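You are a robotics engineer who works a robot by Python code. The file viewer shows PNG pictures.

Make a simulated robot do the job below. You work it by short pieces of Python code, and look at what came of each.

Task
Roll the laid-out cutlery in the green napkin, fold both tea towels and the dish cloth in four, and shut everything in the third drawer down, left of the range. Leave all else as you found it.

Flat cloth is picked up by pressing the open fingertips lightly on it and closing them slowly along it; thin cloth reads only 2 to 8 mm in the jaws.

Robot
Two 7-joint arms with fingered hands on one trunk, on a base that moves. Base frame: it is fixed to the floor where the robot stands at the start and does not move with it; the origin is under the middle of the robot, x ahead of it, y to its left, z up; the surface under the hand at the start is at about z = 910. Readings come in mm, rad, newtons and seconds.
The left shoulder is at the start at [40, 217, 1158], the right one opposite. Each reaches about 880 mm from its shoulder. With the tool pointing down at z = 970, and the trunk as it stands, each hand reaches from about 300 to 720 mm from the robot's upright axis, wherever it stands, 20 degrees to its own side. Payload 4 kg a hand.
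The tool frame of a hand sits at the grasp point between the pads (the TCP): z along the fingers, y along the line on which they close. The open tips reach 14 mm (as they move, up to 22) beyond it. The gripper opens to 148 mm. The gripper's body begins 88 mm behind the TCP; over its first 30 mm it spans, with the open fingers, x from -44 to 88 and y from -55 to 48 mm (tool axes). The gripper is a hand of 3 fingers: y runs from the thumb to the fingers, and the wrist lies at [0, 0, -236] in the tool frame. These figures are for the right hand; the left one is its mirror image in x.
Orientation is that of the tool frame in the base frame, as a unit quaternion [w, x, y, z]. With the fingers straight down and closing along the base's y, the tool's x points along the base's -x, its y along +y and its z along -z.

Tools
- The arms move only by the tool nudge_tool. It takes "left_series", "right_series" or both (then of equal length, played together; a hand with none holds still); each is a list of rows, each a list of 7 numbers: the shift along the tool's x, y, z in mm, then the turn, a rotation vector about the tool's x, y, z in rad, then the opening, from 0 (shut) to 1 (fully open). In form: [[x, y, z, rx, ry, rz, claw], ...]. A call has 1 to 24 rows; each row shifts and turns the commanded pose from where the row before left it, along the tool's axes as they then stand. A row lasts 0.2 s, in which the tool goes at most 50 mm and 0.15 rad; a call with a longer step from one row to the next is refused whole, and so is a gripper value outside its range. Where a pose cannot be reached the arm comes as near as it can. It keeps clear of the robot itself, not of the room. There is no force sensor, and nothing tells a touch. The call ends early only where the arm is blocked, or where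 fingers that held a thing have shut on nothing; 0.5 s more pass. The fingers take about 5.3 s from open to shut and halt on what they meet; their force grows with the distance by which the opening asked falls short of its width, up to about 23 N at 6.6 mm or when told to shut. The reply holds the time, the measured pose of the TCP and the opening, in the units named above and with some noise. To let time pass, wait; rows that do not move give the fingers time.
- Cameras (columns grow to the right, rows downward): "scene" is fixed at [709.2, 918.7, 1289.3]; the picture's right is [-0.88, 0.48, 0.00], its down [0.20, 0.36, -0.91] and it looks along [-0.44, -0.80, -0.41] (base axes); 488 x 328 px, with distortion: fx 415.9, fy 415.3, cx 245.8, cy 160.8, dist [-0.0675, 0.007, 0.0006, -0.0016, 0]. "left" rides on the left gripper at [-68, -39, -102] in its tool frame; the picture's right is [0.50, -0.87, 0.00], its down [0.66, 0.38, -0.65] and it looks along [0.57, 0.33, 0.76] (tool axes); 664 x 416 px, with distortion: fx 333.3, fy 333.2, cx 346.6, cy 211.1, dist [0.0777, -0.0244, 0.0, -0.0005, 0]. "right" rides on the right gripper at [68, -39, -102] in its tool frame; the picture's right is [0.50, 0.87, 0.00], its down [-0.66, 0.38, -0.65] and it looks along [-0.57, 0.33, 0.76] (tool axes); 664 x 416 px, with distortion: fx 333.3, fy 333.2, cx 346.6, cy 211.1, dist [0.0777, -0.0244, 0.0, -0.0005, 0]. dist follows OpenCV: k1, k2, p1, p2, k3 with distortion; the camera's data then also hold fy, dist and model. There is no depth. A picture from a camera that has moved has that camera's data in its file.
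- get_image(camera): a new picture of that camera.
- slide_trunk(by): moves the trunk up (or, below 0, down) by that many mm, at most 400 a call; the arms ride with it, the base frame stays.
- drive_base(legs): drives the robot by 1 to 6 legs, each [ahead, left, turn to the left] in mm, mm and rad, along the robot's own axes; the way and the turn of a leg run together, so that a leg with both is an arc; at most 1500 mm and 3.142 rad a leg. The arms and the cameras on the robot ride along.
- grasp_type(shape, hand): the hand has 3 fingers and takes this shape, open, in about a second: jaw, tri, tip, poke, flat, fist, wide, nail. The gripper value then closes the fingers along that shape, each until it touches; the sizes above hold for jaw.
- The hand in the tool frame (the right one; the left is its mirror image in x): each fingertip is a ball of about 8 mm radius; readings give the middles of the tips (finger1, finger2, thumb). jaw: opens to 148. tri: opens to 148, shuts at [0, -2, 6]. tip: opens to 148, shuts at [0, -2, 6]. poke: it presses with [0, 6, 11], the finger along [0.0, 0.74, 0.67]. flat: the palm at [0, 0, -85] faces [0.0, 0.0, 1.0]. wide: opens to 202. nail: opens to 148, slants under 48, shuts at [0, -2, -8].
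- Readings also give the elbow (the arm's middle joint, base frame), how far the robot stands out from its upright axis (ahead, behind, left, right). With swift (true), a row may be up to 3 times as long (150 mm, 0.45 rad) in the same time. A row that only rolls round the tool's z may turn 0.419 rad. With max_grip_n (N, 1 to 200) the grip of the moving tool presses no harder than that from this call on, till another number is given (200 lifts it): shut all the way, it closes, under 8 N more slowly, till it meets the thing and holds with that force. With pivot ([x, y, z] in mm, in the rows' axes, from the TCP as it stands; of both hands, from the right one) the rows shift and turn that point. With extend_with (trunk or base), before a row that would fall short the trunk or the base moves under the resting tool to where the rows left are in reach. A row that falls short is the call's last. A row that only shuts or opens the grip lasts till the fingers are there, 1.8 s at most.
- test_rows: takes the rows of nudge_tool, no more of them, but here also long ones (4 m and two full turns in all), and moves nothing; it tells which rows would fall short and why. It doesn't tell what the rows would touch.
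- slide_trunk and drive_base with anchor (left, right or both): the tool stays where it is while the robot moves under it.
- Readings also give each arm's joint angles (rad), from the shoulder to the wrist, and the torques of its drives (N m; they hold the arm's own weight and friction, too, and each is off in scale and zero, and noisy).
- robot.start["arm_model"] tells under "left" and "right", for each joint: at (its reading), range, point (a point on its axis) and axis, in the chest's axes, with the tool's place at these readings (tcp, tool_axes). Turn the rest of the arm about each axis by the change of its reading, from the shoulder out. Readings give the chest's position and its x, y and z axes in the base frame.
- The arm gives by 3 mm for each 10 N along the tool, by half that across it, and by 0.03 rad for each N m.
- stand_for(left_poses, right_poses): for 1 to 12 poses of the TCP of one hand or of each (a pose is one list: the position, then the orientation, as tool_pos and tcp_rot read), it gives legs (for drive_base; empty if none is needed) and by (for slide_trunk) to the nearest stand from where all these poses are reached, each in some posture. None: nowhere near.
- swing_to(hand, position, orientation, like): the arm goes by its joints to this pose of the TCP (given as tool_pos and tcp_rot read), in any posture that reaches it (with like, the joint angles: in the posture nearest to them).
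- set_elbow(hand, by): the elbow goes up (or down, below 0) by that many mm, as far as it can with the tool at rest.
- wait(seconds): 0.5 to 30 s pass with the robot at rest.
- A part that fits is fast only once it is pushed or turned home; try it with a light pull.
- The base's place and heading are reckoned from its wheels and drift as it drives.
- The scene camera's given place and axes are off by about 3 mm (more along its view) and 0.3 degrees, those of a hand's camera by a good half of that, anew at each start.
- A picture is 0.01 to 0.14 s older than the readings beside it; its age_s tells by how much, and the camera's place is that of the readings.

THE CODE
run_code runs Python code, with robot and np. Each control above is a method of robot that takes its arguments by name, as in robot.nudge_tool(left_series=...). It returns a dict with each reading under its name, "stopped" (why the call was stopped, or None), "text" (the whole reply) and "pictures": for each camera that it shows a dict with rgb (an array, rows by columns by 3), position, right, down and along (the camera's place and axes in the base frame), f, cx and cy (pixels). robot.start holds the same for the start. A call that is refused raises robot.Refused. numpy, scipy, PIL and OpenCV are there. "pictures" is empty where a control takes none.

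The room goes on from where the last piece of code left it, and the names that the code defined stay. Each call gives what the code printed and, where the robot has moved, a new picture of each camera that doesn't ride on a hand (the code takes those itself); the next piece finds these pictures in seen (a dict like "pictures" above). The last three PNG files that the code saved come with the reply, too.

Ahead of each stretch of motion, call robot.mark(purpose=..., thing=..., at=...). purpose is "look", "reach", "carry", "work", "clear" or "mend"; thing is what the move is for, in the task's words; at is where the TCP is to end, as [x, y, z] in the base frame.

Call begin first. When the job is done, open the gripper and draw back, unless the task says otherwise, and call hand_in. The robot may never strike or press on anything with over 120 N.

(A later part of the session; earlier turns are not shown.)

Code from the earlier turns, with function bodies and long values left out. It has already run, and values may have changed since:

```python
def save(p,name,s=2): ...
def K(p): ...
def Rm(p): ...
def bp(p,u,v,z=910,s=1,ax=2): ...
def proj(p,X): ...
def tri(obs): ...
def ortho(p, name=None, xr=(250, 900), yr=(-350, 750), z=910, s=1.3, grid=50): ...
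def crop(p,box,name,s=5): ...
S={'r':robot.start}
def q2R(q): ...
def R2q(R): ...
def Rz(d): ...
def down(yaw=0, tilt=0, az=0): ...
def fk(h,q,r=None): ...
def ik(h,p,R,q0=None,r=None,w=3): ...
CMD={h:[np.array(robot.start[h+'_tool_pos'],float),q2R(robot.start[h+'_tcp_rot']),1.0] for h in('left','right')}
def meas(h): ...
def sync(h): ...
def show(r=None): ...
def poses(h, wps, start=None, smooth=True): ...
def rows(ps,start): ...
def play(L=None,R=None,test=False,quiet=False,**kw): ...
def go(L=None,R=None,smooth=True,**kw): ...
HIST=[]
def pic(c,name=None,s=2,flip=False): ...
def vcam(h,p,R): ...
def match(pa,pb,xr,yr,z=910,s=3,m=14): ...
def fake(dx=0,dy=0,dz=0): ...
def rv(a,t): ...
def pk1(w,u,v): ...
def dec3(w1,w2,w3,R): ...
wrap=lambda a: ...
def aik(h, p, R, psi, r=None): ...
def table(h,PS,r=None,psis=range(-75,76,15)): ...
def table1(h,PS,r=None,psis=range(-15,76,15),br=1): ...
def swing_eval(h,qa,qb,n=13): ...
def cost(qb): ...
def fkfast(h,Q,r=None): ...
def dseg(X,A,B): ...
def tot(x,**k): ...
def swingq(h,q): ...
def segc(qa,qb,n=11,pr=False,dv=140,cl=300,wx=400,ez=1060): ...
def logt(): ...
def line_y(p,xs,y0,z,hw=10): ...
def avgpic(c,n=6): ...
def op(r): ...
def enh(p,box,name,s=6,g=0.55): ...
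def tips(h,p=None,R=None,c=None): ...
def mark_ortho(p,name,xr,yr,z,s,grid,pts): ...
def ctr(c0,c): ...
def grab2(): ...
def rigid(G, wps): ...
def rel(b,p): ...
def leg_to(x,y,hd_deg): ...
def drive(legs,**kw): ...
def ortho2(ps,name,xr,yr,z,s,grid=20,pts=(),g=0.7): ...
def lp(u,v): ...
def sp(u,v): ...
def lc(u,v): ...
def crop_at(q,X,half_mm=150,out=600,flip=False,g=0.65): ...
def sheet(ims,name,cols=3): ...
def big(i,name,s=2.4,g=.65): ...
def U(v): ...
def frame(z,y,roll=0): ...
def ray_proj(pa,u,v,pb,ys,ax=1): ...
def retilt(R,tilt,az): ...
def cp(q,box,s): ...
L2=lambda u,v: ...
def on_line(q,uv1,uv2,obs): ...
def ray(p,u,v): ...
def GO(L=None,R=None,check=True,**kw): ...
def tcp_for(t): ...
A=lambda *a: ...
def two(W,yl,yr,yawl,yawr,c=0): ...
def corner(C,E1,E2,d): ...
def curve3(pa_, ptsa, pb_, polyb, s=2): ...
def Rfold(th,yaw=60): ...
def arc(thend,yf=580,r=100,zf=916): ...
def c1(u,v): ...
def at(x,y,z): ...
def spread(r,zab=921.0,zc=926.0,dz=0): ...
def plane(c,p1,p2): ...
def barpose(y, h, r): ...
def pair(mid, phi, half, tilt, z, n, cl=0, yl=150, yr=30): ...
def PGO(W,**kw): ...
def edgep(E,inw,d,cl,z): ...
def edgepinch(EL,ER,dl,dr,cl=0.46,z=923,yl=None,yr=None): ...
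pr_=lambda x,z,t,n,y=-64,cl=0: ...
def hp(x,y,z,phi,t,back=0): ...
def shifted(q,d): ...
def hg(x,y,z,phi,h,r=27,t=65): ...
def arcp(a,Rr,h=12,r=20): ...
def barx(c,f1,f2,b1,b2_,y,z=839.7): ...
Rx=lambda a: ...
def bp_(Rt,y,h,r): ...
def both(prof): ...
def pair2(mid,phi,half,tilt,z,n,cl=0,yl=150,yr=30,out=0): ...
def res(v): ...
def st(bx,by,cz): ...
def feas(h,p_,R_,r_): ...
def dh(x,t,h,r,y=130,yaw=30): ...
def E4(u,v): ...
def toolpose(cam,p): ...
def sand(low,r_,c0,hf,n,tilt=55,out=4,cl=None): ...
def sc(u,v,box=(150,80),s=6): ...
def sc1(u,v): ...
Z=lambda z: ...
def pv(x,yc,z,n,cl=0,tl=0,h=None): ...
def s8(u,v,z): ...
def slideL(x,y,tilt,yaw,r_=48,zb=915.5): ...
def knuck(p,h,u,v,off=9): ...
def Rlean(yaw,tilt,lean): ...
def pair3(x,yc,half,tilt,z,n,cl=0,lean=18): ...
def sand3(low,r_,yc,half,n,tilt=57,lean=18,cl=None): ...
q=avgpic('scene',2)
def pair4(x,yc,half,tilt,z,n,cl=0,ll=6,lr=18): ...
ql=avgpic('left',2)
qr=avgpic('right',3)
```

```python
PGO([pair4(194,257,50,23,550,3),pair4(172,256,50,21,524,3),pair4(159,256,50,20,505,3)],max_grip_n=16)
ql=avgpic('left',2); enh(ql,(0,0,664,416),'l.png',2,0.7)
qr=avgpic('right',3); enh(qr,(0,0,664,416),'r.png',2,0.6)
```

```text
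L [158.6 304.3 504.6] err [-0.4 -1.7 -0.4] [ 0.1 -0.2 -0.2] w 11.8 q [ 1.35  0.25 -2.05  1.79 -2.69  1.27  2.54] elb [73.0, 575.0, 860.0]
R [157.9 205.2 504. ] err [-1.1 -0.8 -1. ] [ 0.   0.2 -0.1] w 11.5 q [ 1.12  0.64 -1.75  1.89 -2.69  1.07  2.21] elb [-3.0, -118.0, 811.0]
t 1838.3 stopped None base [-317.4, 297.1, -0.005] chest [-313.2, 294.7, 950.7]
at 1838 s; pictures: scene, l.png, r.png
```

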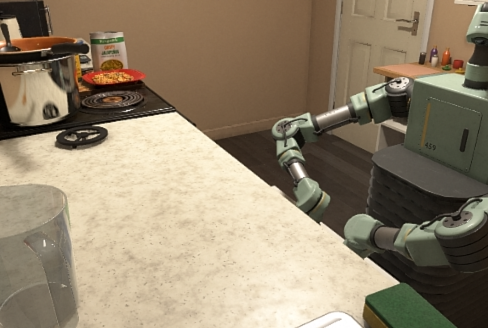

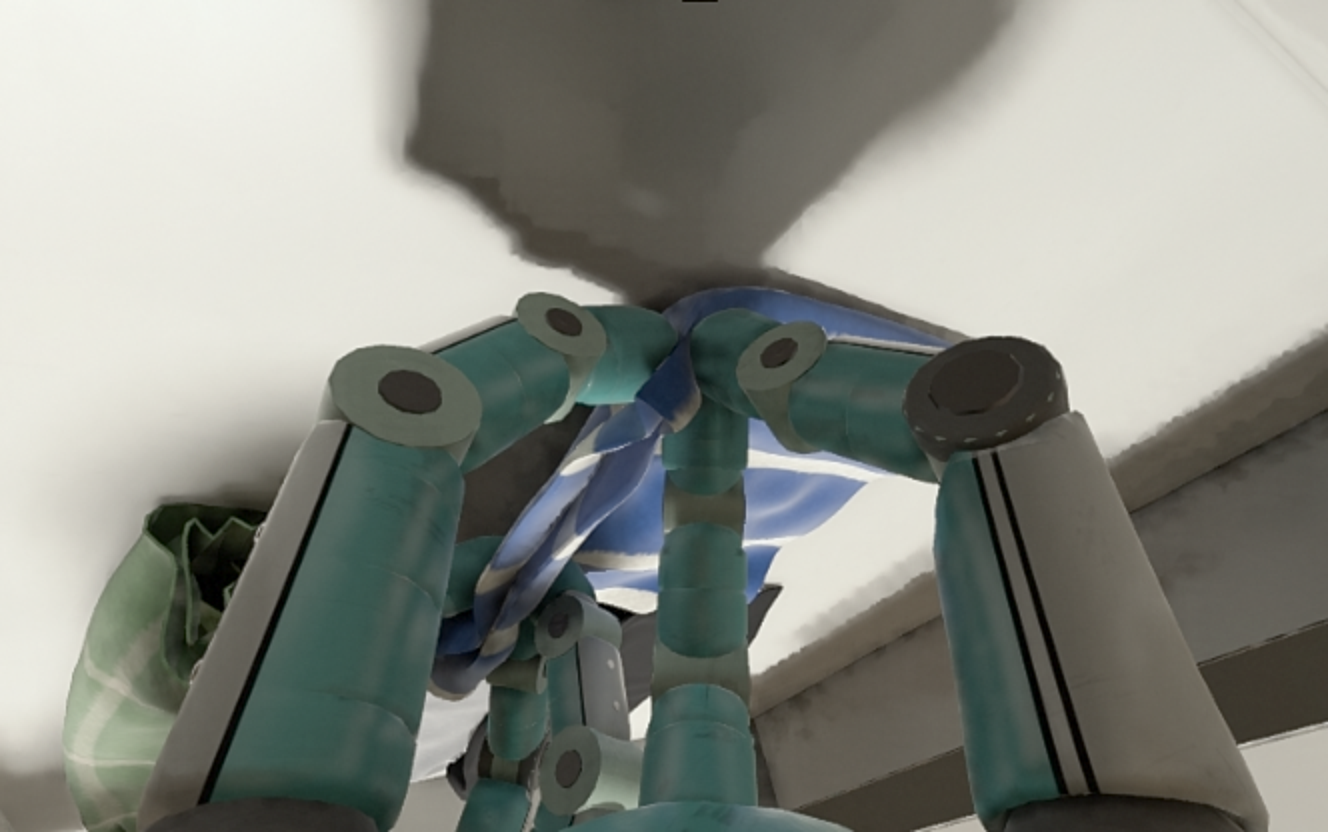

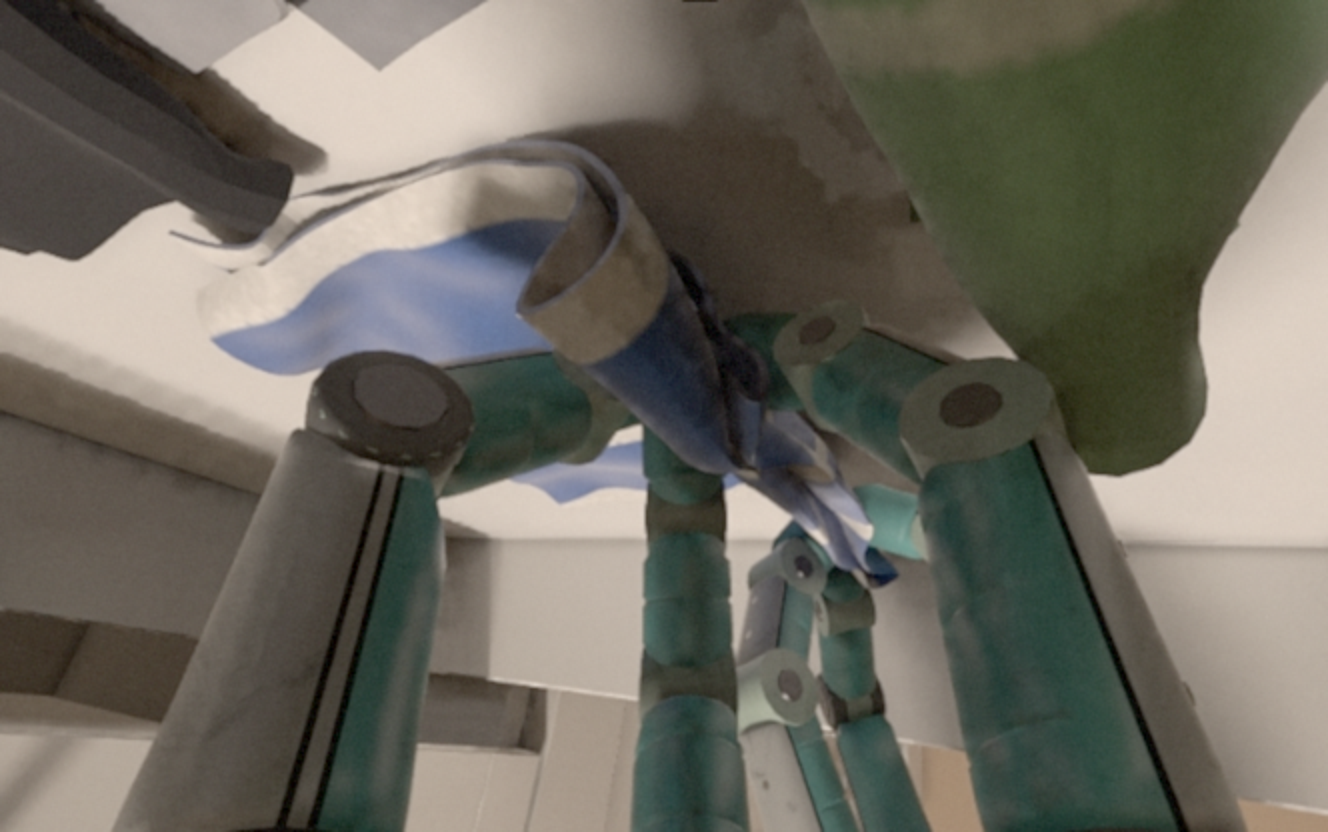

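```python
robot.mark(purpose='clear',thing='dish cloth',at=[150,240,680])
PGO([pair4(150,256,51,20,512,5,cl=0.18),pair4(140,256,52,20,520,3,cl=0.22),pair4(136,256,53,20,550,3,cl=0.24,ll=6,lr=16)])
GO(L=[(A(150,335,680),Rlean(150,14,0),0.45,5)],R=[(A(150,150,680),Rlean(30,14,4),0.45,5)])
ql=avgpic('left',3); enh(ql,(0,0,664,416),'l.png',2,0.7)
qr=avgpic('right',4); enh(qr,(0,0,664,416),'r.png',2,0.6)
ortho2([ql,qr],'o.png',(30,340),(-150,400),490,1.8,g=0.7)
```

```text
L [136.4 308.4 549.3] err [ 0.4 -0.6 -0.7] [ 0.2 -0.2 -0.2] w 34.3 q [ 1.45  0.27 -2.05  1.96 -2.69  1.36  2.6 ] elb [78.0, 583.0, 895.0]
R [134.8 203.  549.4] err [-1.2  0.  -0.6] [ 0.   0.1 -0.1] w 34.6 q [ 1.2   0.67 -1.76  2.08 -2.73  1.25  2.26] elb [3.0, -127.0, 836.0]
t 1841.8 stopped None base [-317.4, 297.1, -0.005] chest [-313.4, 294.7, 950.4]
L [150.  334.1 679.1] err [ 0.  -0.9 -0.9] [-0.2  0.  -0.2] w 64.8 q [ 1.74  0.32 -1.92  1.99 -2.24  1.5   2.33] elb [76.0, 599.0, 1001.0]
R [148.7 149.8 679.5] err [-1.3 -0.2 -0.5] [0.3 0.2 0.1] w 65.0 q [ 1.58  0.7  -1.74  2.13 -2.35  1.58  2.04] elb [19.0, -135.0, 951.0]
t 1843.4 stopped None base [-317.4, 297.1, -0.005] chest [-313.2, 294.6, 951.4]
at 1843 s; pictures: scene, l.png, r.png, o.png
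```

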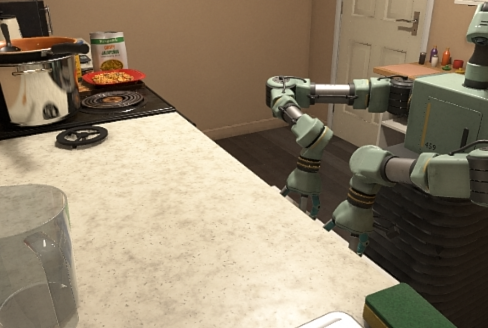

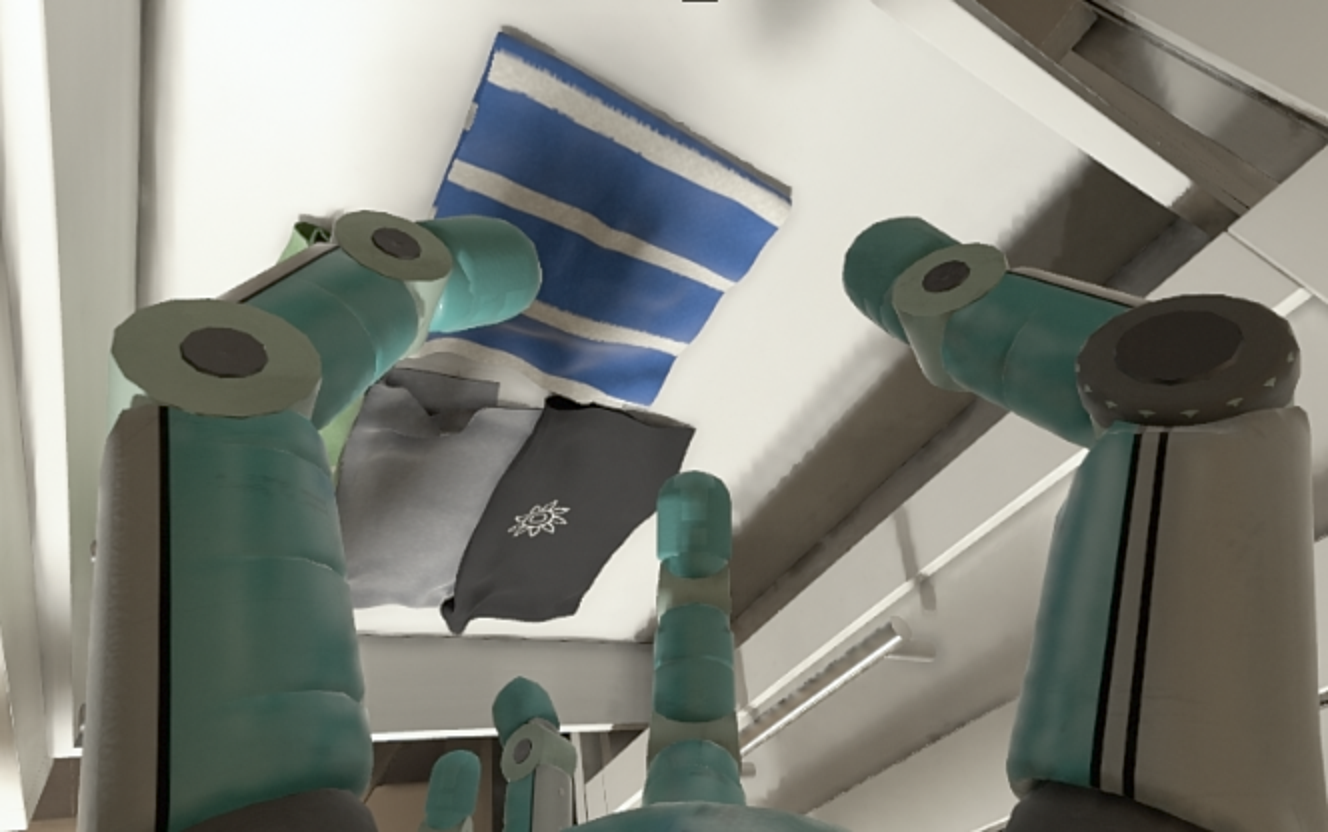

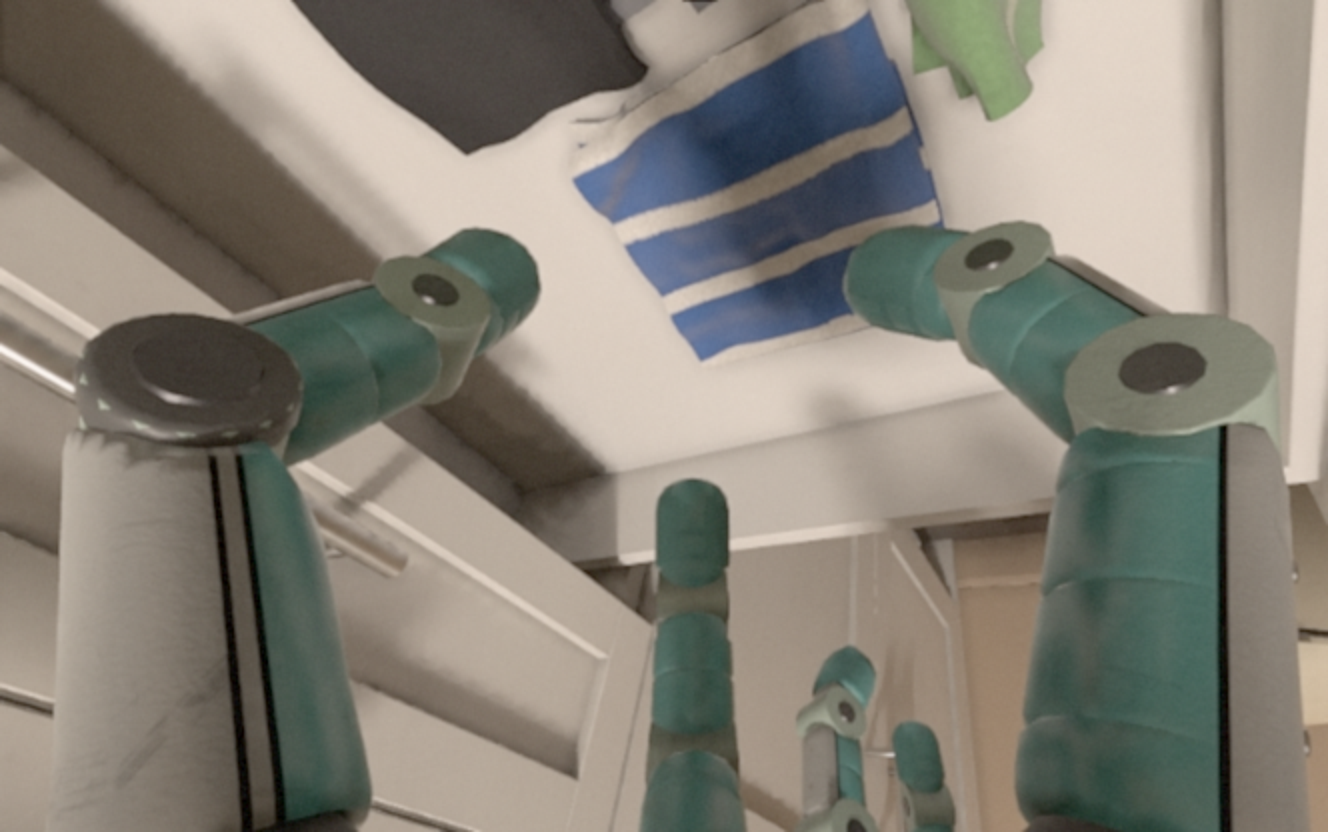

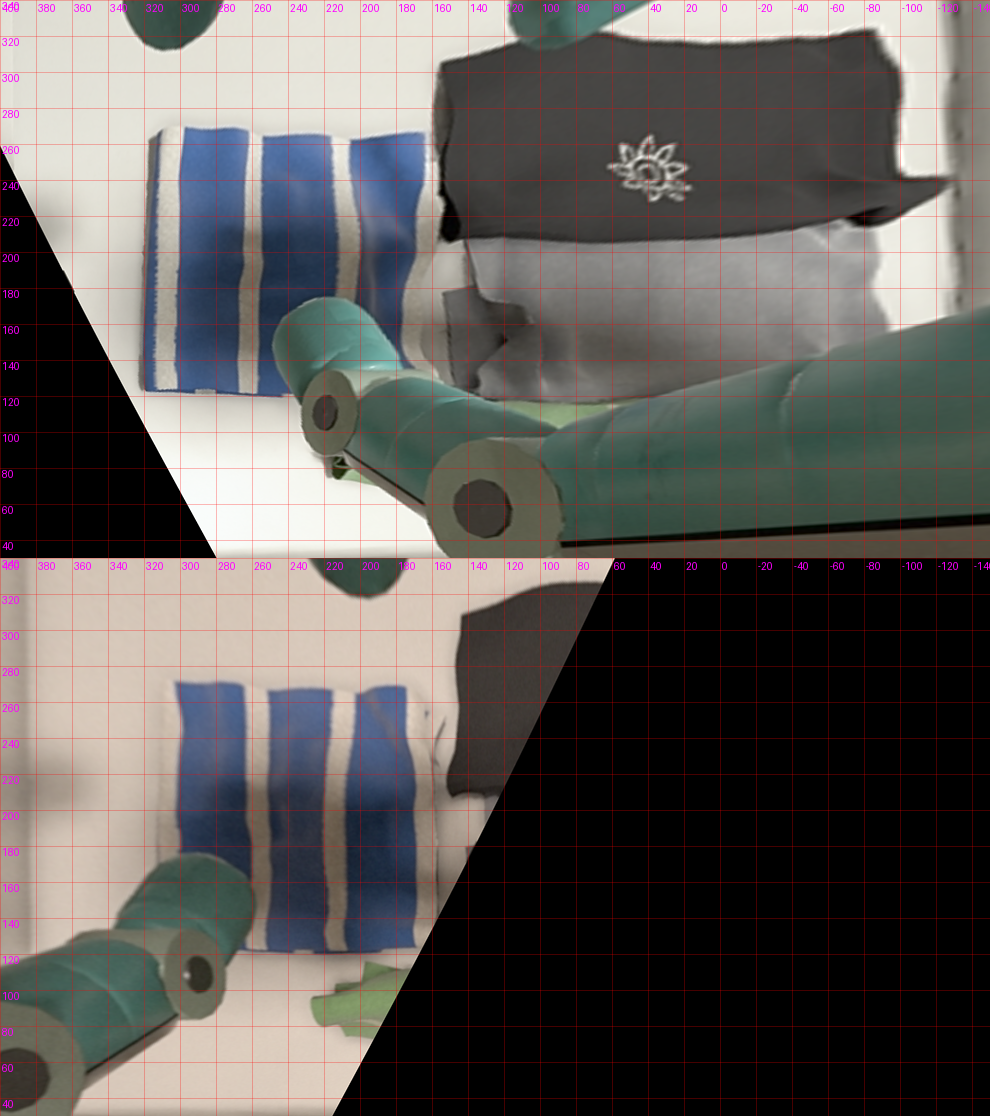

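```python
cand=[]
for i in range(len(HIST)-1,860,-1):
    cam,p=HIST[i]
    if cam=='scene': continue
    t_,Rt=toolpose(cam,p); cand.append((i,cam,np.round(t_).tolist()))
seen_=set()
for c in cand:
    k=(c[1],tuple(np.round(np.array(c[2])/5)))
    if k not in seen_: seen_.add(k); print(c)
    if len(seen_)>32: break
```

```text
(950, 'right', [149.0, 150.0, 680.0])
(949, 'left', [151.0, 334.0, 680.0])
(948, 'right', [158.0, 206.0, 505.0])
(947, 'left', [159.0, 305.0, 506.0])
(946, 'right', [223.0, 208.0, 574.0])
(945, 'left', [223.0, 307.0, 575.0])
(944, 'right', [297.0, 207.0, 621.0])
(943, 'left', [299.0, 306.0, 624.0])
(942, 'left', [234.0, 527.0, 1036.0])
(940, 'right', [234.0, 426.0, 1035.0])
(937, 'right', [320.0, 444.0, 922.0])
(936, 'left', [320.0, 539.0, 922.0])
(934, 'right', [332.0, 429.0, 924.0])
(933, 'left', [333.0, 537.0, 924.0])
(931, 'right', [250.0, 435.0, 950.0])
(930, 'left', [249.0, 547.0, 952.0])
(928, 'right', [215.0, 290.0, 950.0])
(926, 'left', [442.0, 490.0, 945.0])
(923, 'left', [359.0, 487.0, 947.0])
(921, 'left', [485.0, 487.0, 948.0])
(918, 'left', [498.0, 489.0, 988.0])
(915, 'right', [125.0, -49.0, 661.0])
(914, 'left', [127.0, 226.0, 661.0])
(913, 'right', [92.0, -64.0, 504.0])
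(912, 'left', [95.0, 202.0, 504.0])
(911, 'right', [125.0, -64.0, 630.0])
(910, 'left', [128.0, 202.0, 630.0])
(907, 'right', [370.0, 309.0, 1008.0])
(904, 'left', [372.0, 575.0, 1008.0])
(902, 'right', [380.0, 309.0, 960.0])
(901, 'left', [383.0, 575.0, 960.0])
(899, 'right', [380.0, 310.0, 926.0])
(898, 'left', [385.0, 571.0, 927.0])
at 1843 s; pictures: none, as the robot has not moved
```

```python
pa=HIST[942][1]; X=bp(pa,105.3,112.7,485); print(np.round(X))
enh(pa,(80,85,130,135),'a.png',16,0.8)
pb=HIST[915][1]; u,v=np.ravel(proj(pb,X)); print(u,v)
enh(pb,(300,40,440,150),'b.png',8,0.6)
pc=HIST[945][1]; print(np.ravel(proj(pc,X))); enh(pc,(0,290,100,400),'c.png',8,0.6)
```

```text
[113. -61. 485.]
379.8268936694487 70.92878898647209
[ 38.73 344.31]
at 1843 s; pictures: a.png, b.png, c.png
```

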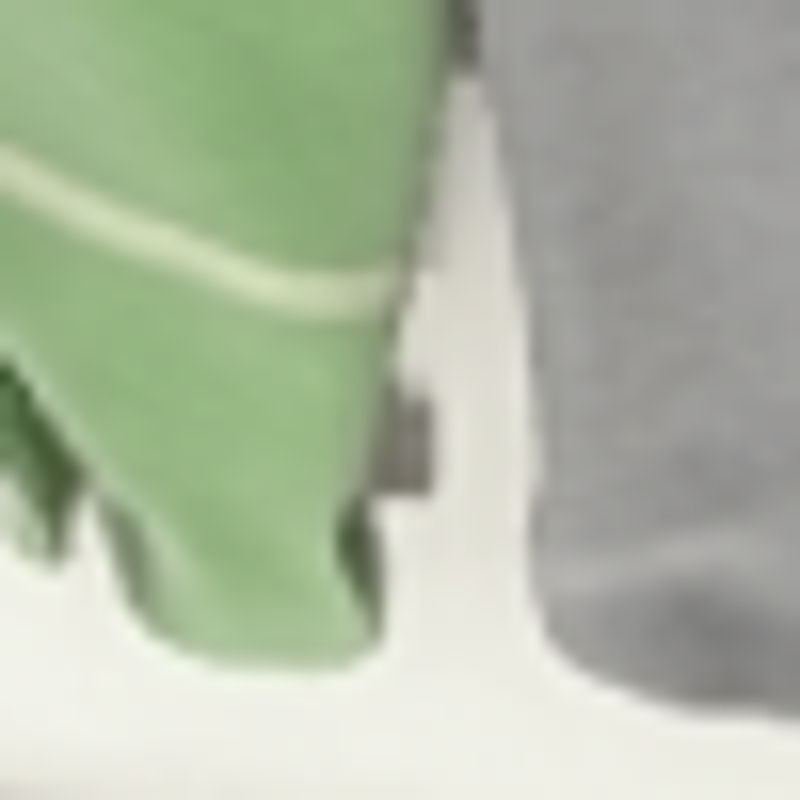

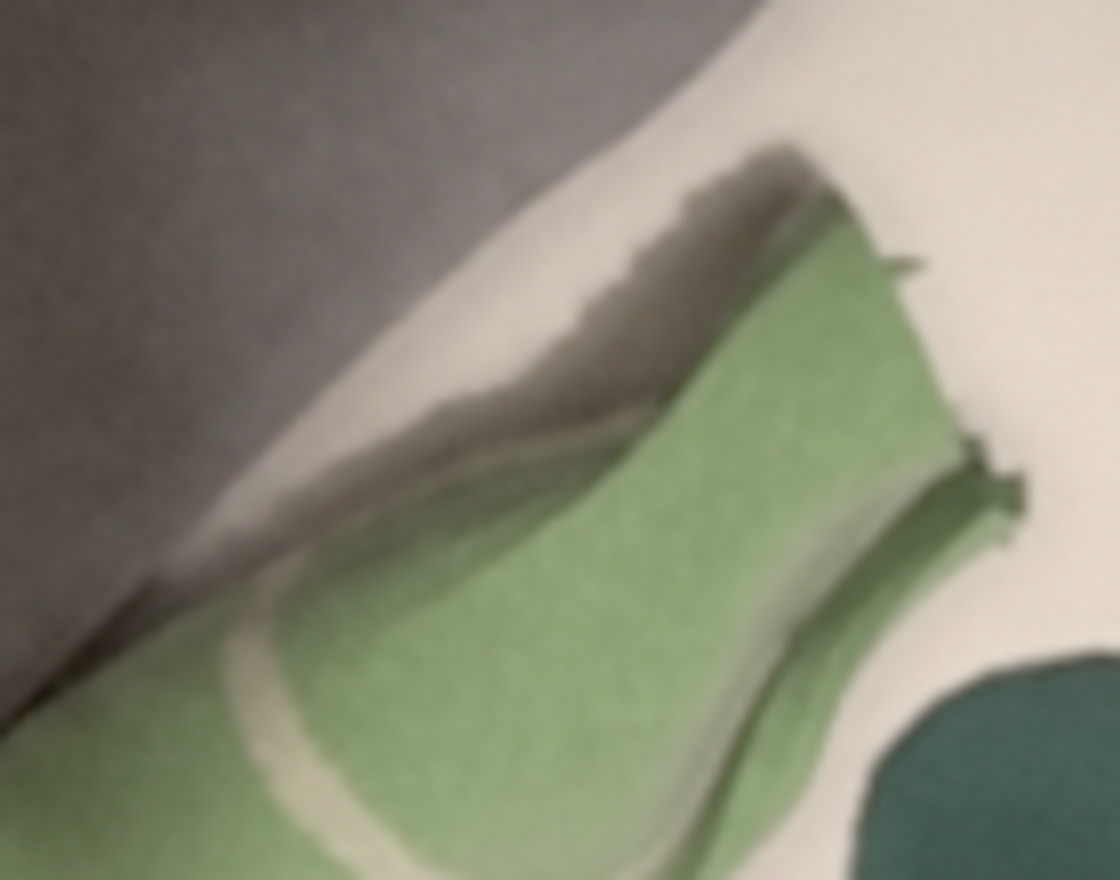

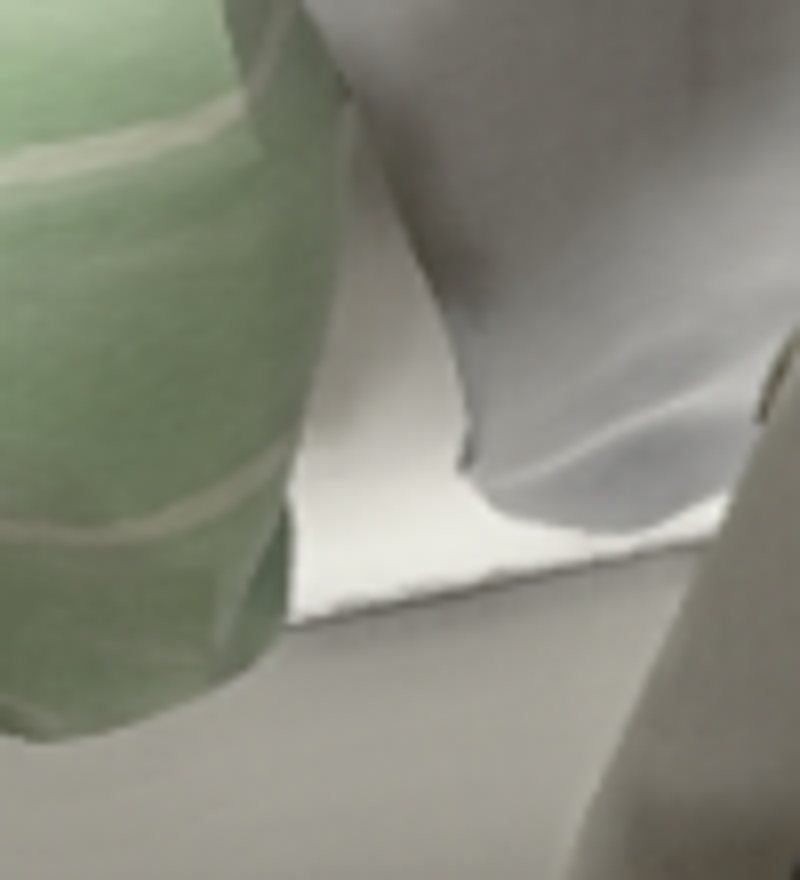

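```python
print('front top edge',np.round(bp(ql,48,0,596,2)),np.round(bp(ql,68,400,596,2)),np.round(bp(ql,30,790,596,2)),np.round(bp(qr,1315,0,596,2)),np.round(bp(qr,1290,400,596,2)))
for bx,by in ((-410,260),(-400,297),(-420,297)):
  for cz in (950,900):
    s_=st(bx,by,cz)
    print(bx,by,cz,[[feas('left',A(x,y,572),down(150,t,0),s_) is not None for x,t in ((-60,14),(-40,15),(60,22),(200,34),(345,46))] for y in (250,290,320)])
```

```text
front top edge [ 35. 317. 596.] [ 36. 203. 596.] [  21. -104.  596.] [ 35. 171. 596.] [ 34. 296. 596.]
-410 260 950 [[True, True, True, True, True], [True, True, True, True, True], [True, True, True, True, True]]
-410 260 900 [[True, True, True, True, True], [True, True, True, True, True], [True, True, True, True, True]]
-400 297 950 [[True, True, True, True, True], [True, True, True, True, True], [True, True, True, True, True]]
-400 297 900 [[True, True, True, True, True], [True, True, True, True, True], [True, True, True, True, True]]
-420 297 950 [[True, True, True, True, False], [True, True, True, True, True], [True, True, True, True, True]]
-420 297 900 [[True, True, True, True, True], [True, True, True, True, True], [True, True, True, True, True]]
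at 1843 s; pictures: none, as the robot has not moved
```

```python
p911=HIST[911][1]
print('outer top edge',np.round(bp(p911,415,722,596,2)),np.round(bp(p911,925,552,596,2)),'inner',np.round(bp(p911,415,690,596,2)))
robot.mark(purpose='reach',thing='third drawer down, left of the range',at=[-62,285,572])
r=drive([leg_to(-410,275,0)]); print(r.get('cut short'))
CMD['left'][2]=CMD['right'][2]=0.45
GO(L=[(A(-25,295,660),down(150,13,0),0.3,4),(A(-62,287,620),down(150,14,0),0.2,3),(A(-62,285,574),down(150,15,0),0.2,3)],
   R=[(A(20,-10,760),down(30,14,0),0.45,6),(A(0,-60,790),down(30,14,0),0.45,4)])
ql=avgpic('left',3); enh(ql,(0,0,664,416),'l.png',2,0.6)
qr=avgpic('right',4); enh(qr,(0,0,664,416),'r.png',2,0.7)
```

```text
outer top edge [  5. 142. 596.] [  7. -81. 596.] inner [ 25. 122. 596.]
L [ 57.2 314.7 679.9] err [0. 0. 0.] [0. 0. 0.] w 65.0 q [ 1.74  0.32 -1.92  1.99 -2.24  1.5   2.33] elb [-18.0, 580.0, 1001.0]
R [ 57.2 130.6 680. ] err [0. 0. 0.] [0. 0. 0.] w 65.0 q [ 1.58  0.7  -1.74  2.13 -2.36  1.58  2.04] elb [-69.0, -155.0, 951.0]
t 1844.9 stopped None base [-410.2, 272.5, 0.001] chest [-405.7, 272.3, 951.5]
None
L [-61.7 284.9 573.5] err [ 0.3 -0.1 -0.5] [0.2 0.2 0.1] w 29.3 q [ 1.5   0.13 -2.08  2.21 -2.66  1.62  2.79] elb [-6.0, 513.0, 913.0]
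R [  0.8 -59.6 789.5] err [ 0.8  0.4 -0.5] [0.  0.1 0.3] w 65.0 q [ 1.93  1.24 -1.74  2.27 -2.15  1.81  1.5 ] elb [-229.0, -279.0, 1000.0]
t 1847.3 stopped None base [-410.1, 272.5, 0.001] chest [-405.4, 271.7, 952.1]
at 1847 s; pictures: scene, l.png, r.png
```

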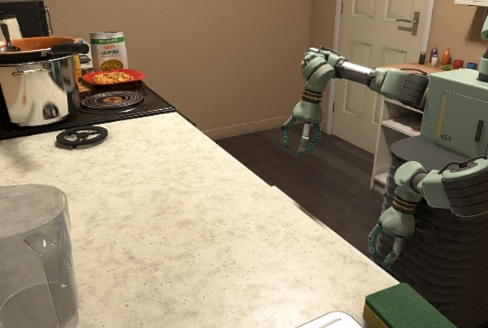

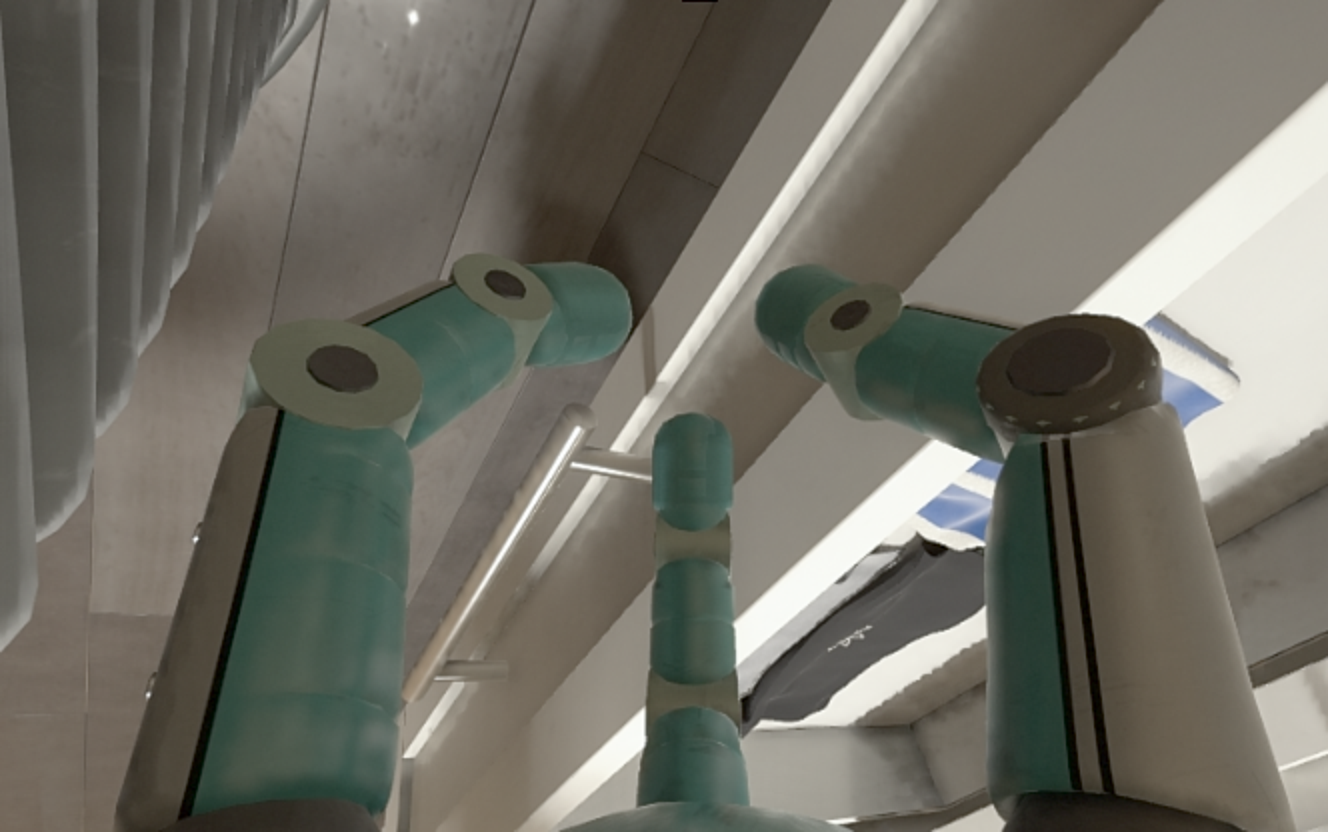

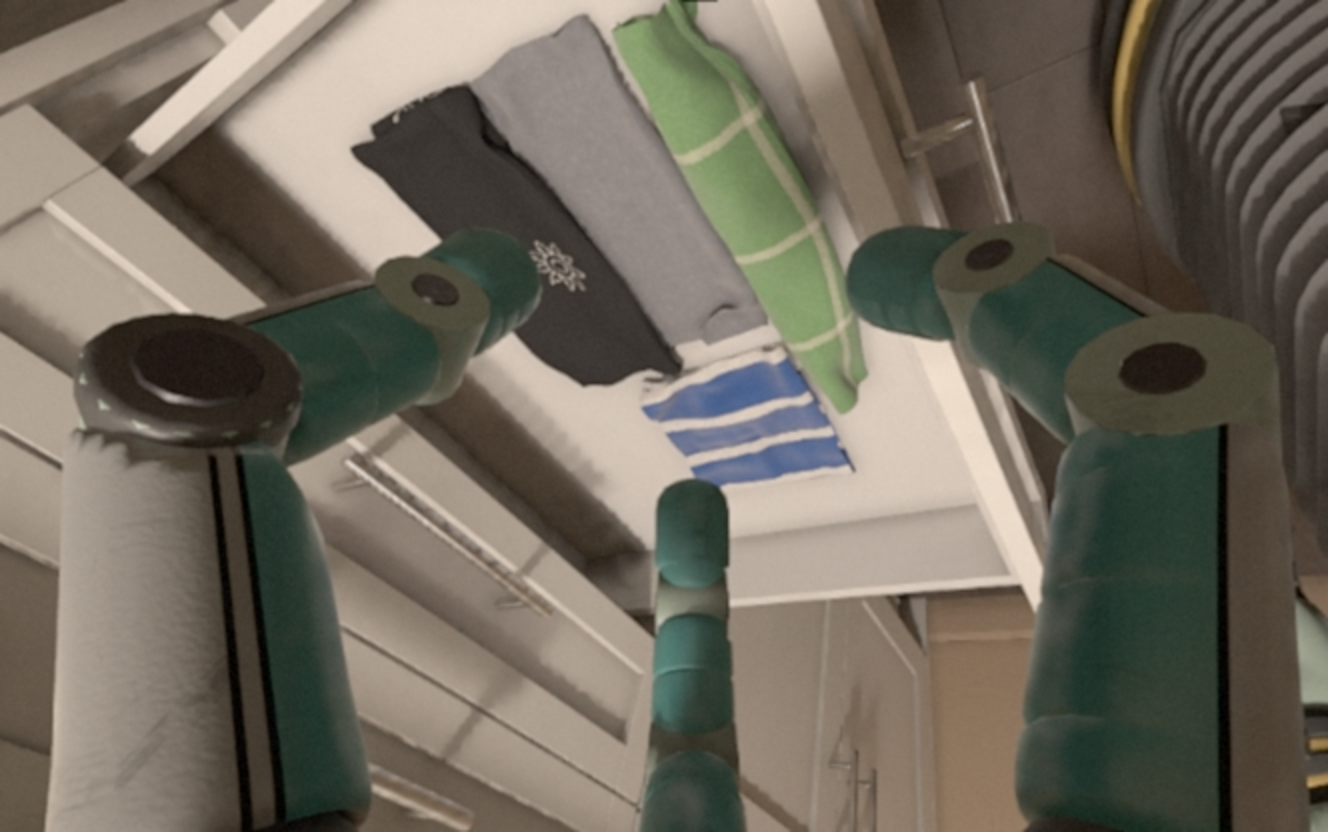

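```python
def yline(a,b):
    M=[];v=[]
    for p,(u,w) in (a,b):
        d=ray(p,(u+.5)/2-.5,(w+.5)/2-.5); o=np.array(p['position']); n=np.array([d[2],-d[0]]); M.append(n); v.append(n@o[[0,2]])
    return np.round(np.linalg.solve(np.array(M),np.array(v)),1)
print('top outer',yline((ql,(1200,198)),(qr,(850,95))),'top inner',yline((ql,(1250,228)),(qr,(800,105))))
print('rail bottom',yline((ql,(1050,118)),(qr,(880,110))))
print('handle R end',tri([(ql,408,700,2),(qr,975,82,2)]),'post',tri([(ql,505,672,2),(qr,905,150,2)]))
print('2nd handle R end at z661',np.round(bp(qr,352,460,661,2)),'2nd front bottom z600',np.round(bp(qr,150,215,600,2)),np.round(bp(qr,600,590,600,2)))
```

```text
top outer [ -3.9 579.9] top inner [ 16.9 577.6]
rail bottom [ -7.2 544.6]
handle R end (array([-46.65,  18.31, 518.95]), [0.5, 0.5]) post (array([ -7.62,  37.92, 514.97]), [0.3, 0.3])
2nd handle R end at z661 [337.  25. 661.] 2nd front bottom z600 [ 369. -133.  600.] [356. 289. 600.]
at 1847 s; pictures: none, as the robot has not moved
```

```python
robot.mark(purpose='work',thing='third drawer down, left of the range',at=[355,305,562])
yP=305
GO(L=[(A(-36,yP,562),down(150,18,0),0.2,3),(A(-16,yP,562),down(150,20,0),0.2,4),(A(95,yP,562),down(150,28,0),0.2,8),(A(245,yP,562),down(150,41,0),0.2,9)])
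GO(L=[(A(335,yP,562),down(150,49,0),0.2,9)])
ql=avgpic('left',3); enh(ql,(0,0,664,416),'l.png',2,0.7)
qr=avgpic('right',4); enh(qr,(0,0,664,416),'r.png',2,0.7)
```

```text
L [245.7 305.4 561.7] err [ 0.7  0.4 -0.3] [ 0.1  0.2 -0. ] w 28.8 q [ 1.46  0.15 -2.11  1.39 -2.77  1.13  2.52] elb [-8.9, 521.0, 894.0]
R [  0.9 -59.9 789.4] err [ 0.9  0.1 -0.6] [-0.1  0.1  0.1] w 65.0 q [ 1.94  1.24 -1.74  2.27 -2.15  1.81  1.5 ] elb [-230.0, -279.0, 998.0]
t 1852.7 stopped None base [-410.1, 272.5, 0.001] chest [-405.0, 271.6, 950.2]
L [335.8 304.7 561.3] err [ 0.8 -0.3 -0.7] [0.  0.5 0.1] w 28.8 q [ 1.35  0.04 -2.05  0.93 -2.75  0.88  2.43] elb [-16.0, 479.0, 857.0]
R [  1.  -60.  789.1] err [ 1.  -0.  -0.9] [-0.1  0.1  0.1] w 65.0 q [ 1.93  1.24 -1.74  2.27 -2.15  1.81  1.5 ] elb [-230.0, -279.0, 999.0]
t 1855.0 stopped None base [-410.1, 272.5, 0.001] chest [-404.7, 271.5, 951.4]
at 1855 s; pictures: scene, l.png, r.png
```

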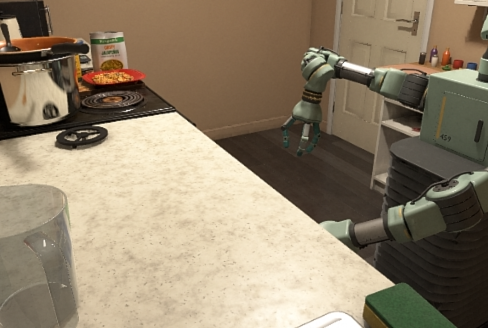

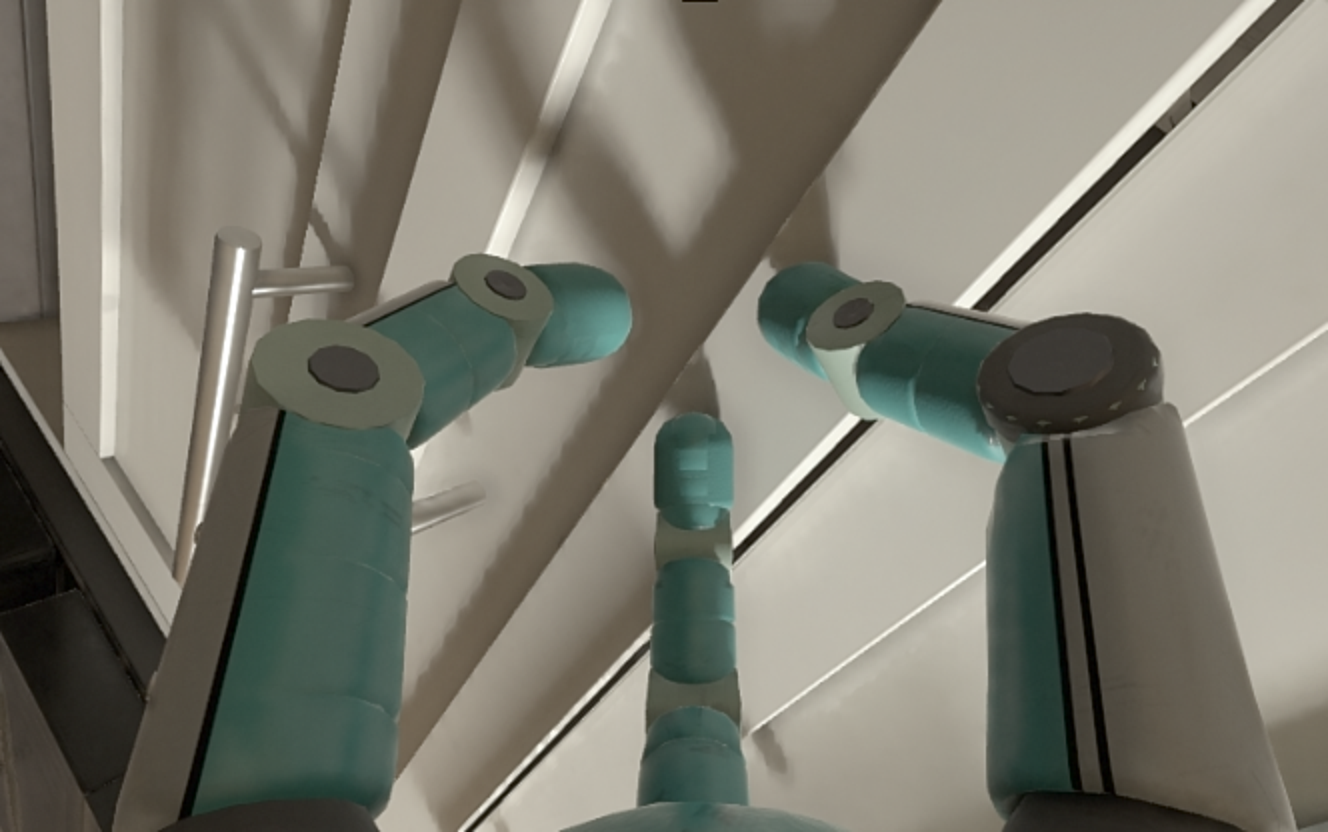

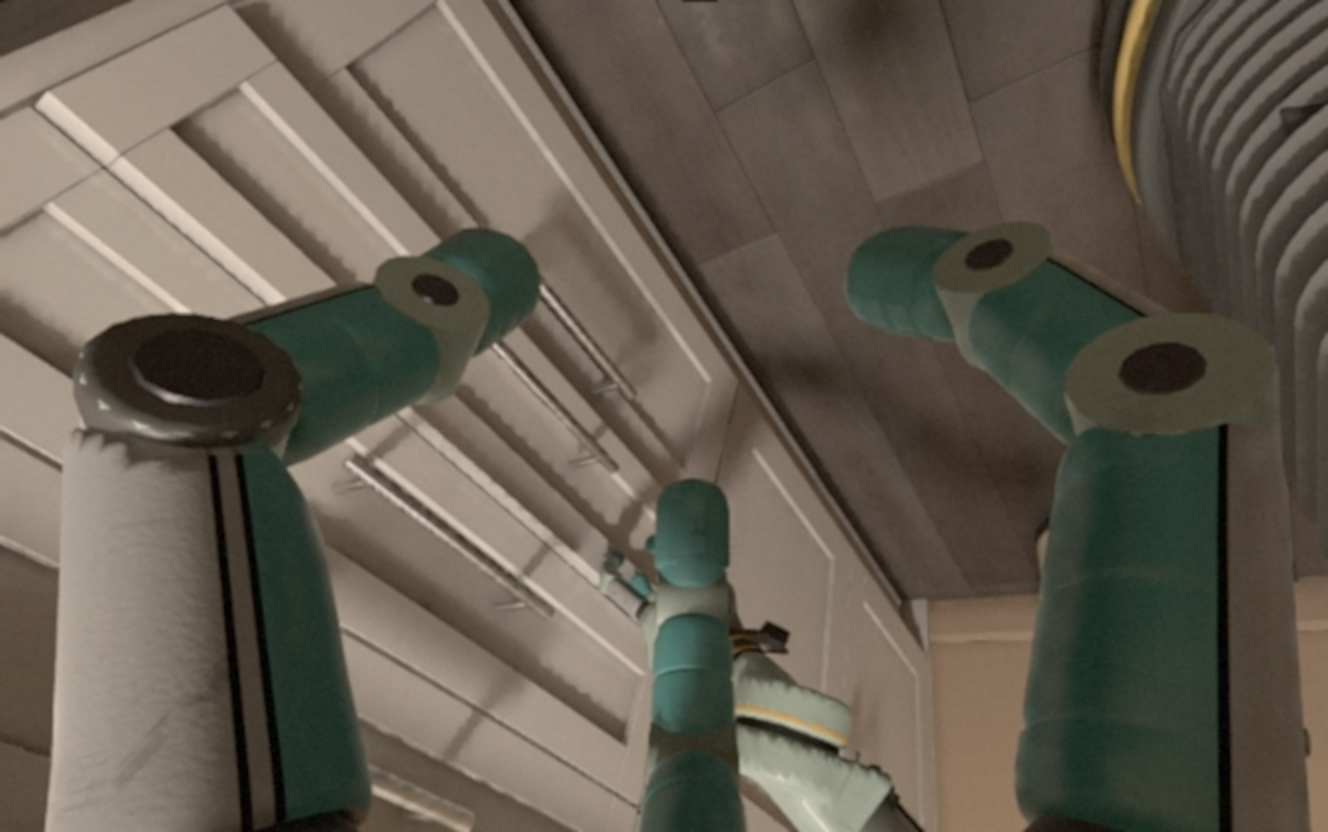

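```python
enh(qr,(0,20,160,180),'b.png',7,0.7)
print('3rd top outer',yline((ql,(1100,150)),(qr,(200,227))))
print('2nd rail top outer',yline((ql,(1260,368)),(qr,(125,259))))
print('2nd bottom',yline((ql,(1100,195)),(qr,(190,240))))
print('3rd handle L end',tri([(ql,238,240,2),(qr,615,468,2)]))
print(np.round(tips('left'),1))
```

```text
3rd top outer [370.8 582.5]
2nd rail top outer [378. 625.]
2nd bottom [381.4 586.7]
3rd handle L end (array([328.92, 249.88, 472.95]), [24.9, 24.9])
[[347.  285.3 566.7]
 [324.6 305.  540.9]
 [347.  324.7 566.7]]
at 1855 s; pictures: b.png
```

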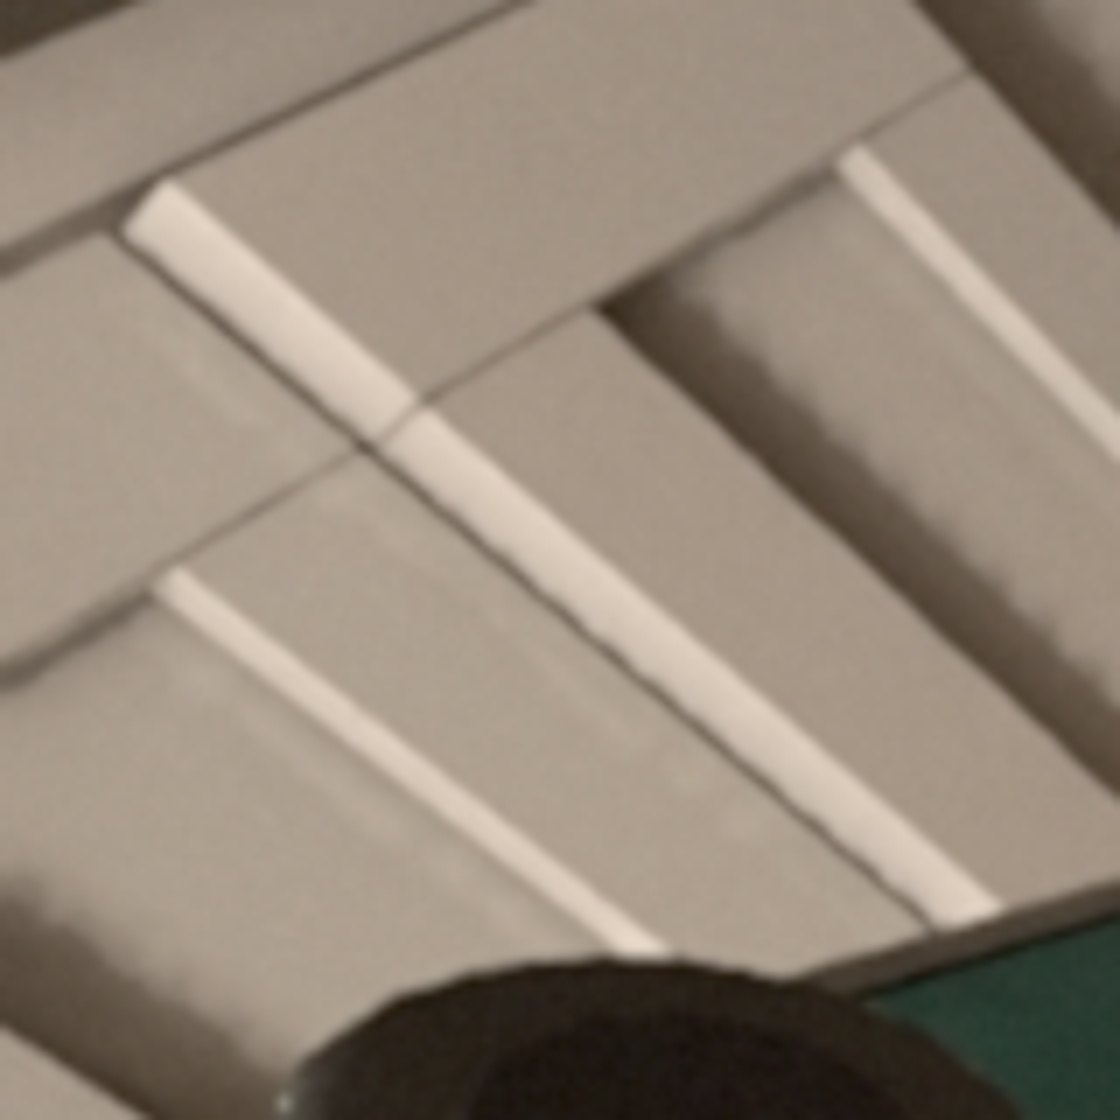

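```python
GO(L=[(A(356,yP,562),down(150,50,0),0.2,6)])
print(S['r']['left_fingertips'],S['r']['left_joint torques'])
ql=avgpic('left',3); enh(ql,(0,0,664,416),'l.png',2,0.7)
qr=avgpic('right',4); enh(qr,(0,20,160,180),'b.png',7,0.7)
```

```text
L [352.2 306.8 560.3] err [-3.8  1.8 -1.7] [-0.2  0.3  0.7] w 29.8 q [ 1.31 -0.   -2.03  0.78 -2.71  0.81  2.39] elb [-20.0, 463.0, 845.0]
R [  0.1 -59.5 789.7] err [ 0.1  0.5 -0.3] [0.  0.1 0.3] w 65.0 q [ 1.93  1.24 -1.74  2.26 -2.15  1.81  1.5 ] elb [-229.0, -279.0, 999.0]
t 1856.8 stopped None base [-410.4, 272.6, 0.001] chest [-407.0, 272.0, 951.4]
[[-19.8, 10.8, 5.8], [18.0, 11.6, 5.6], [-0.1, -19.9, 3.9]] [28.43, -0.91, 6.6, -3.31, -2.66, -1.68, -0.02]
at 1857 s; pictures: scene, l.png, b.png
```

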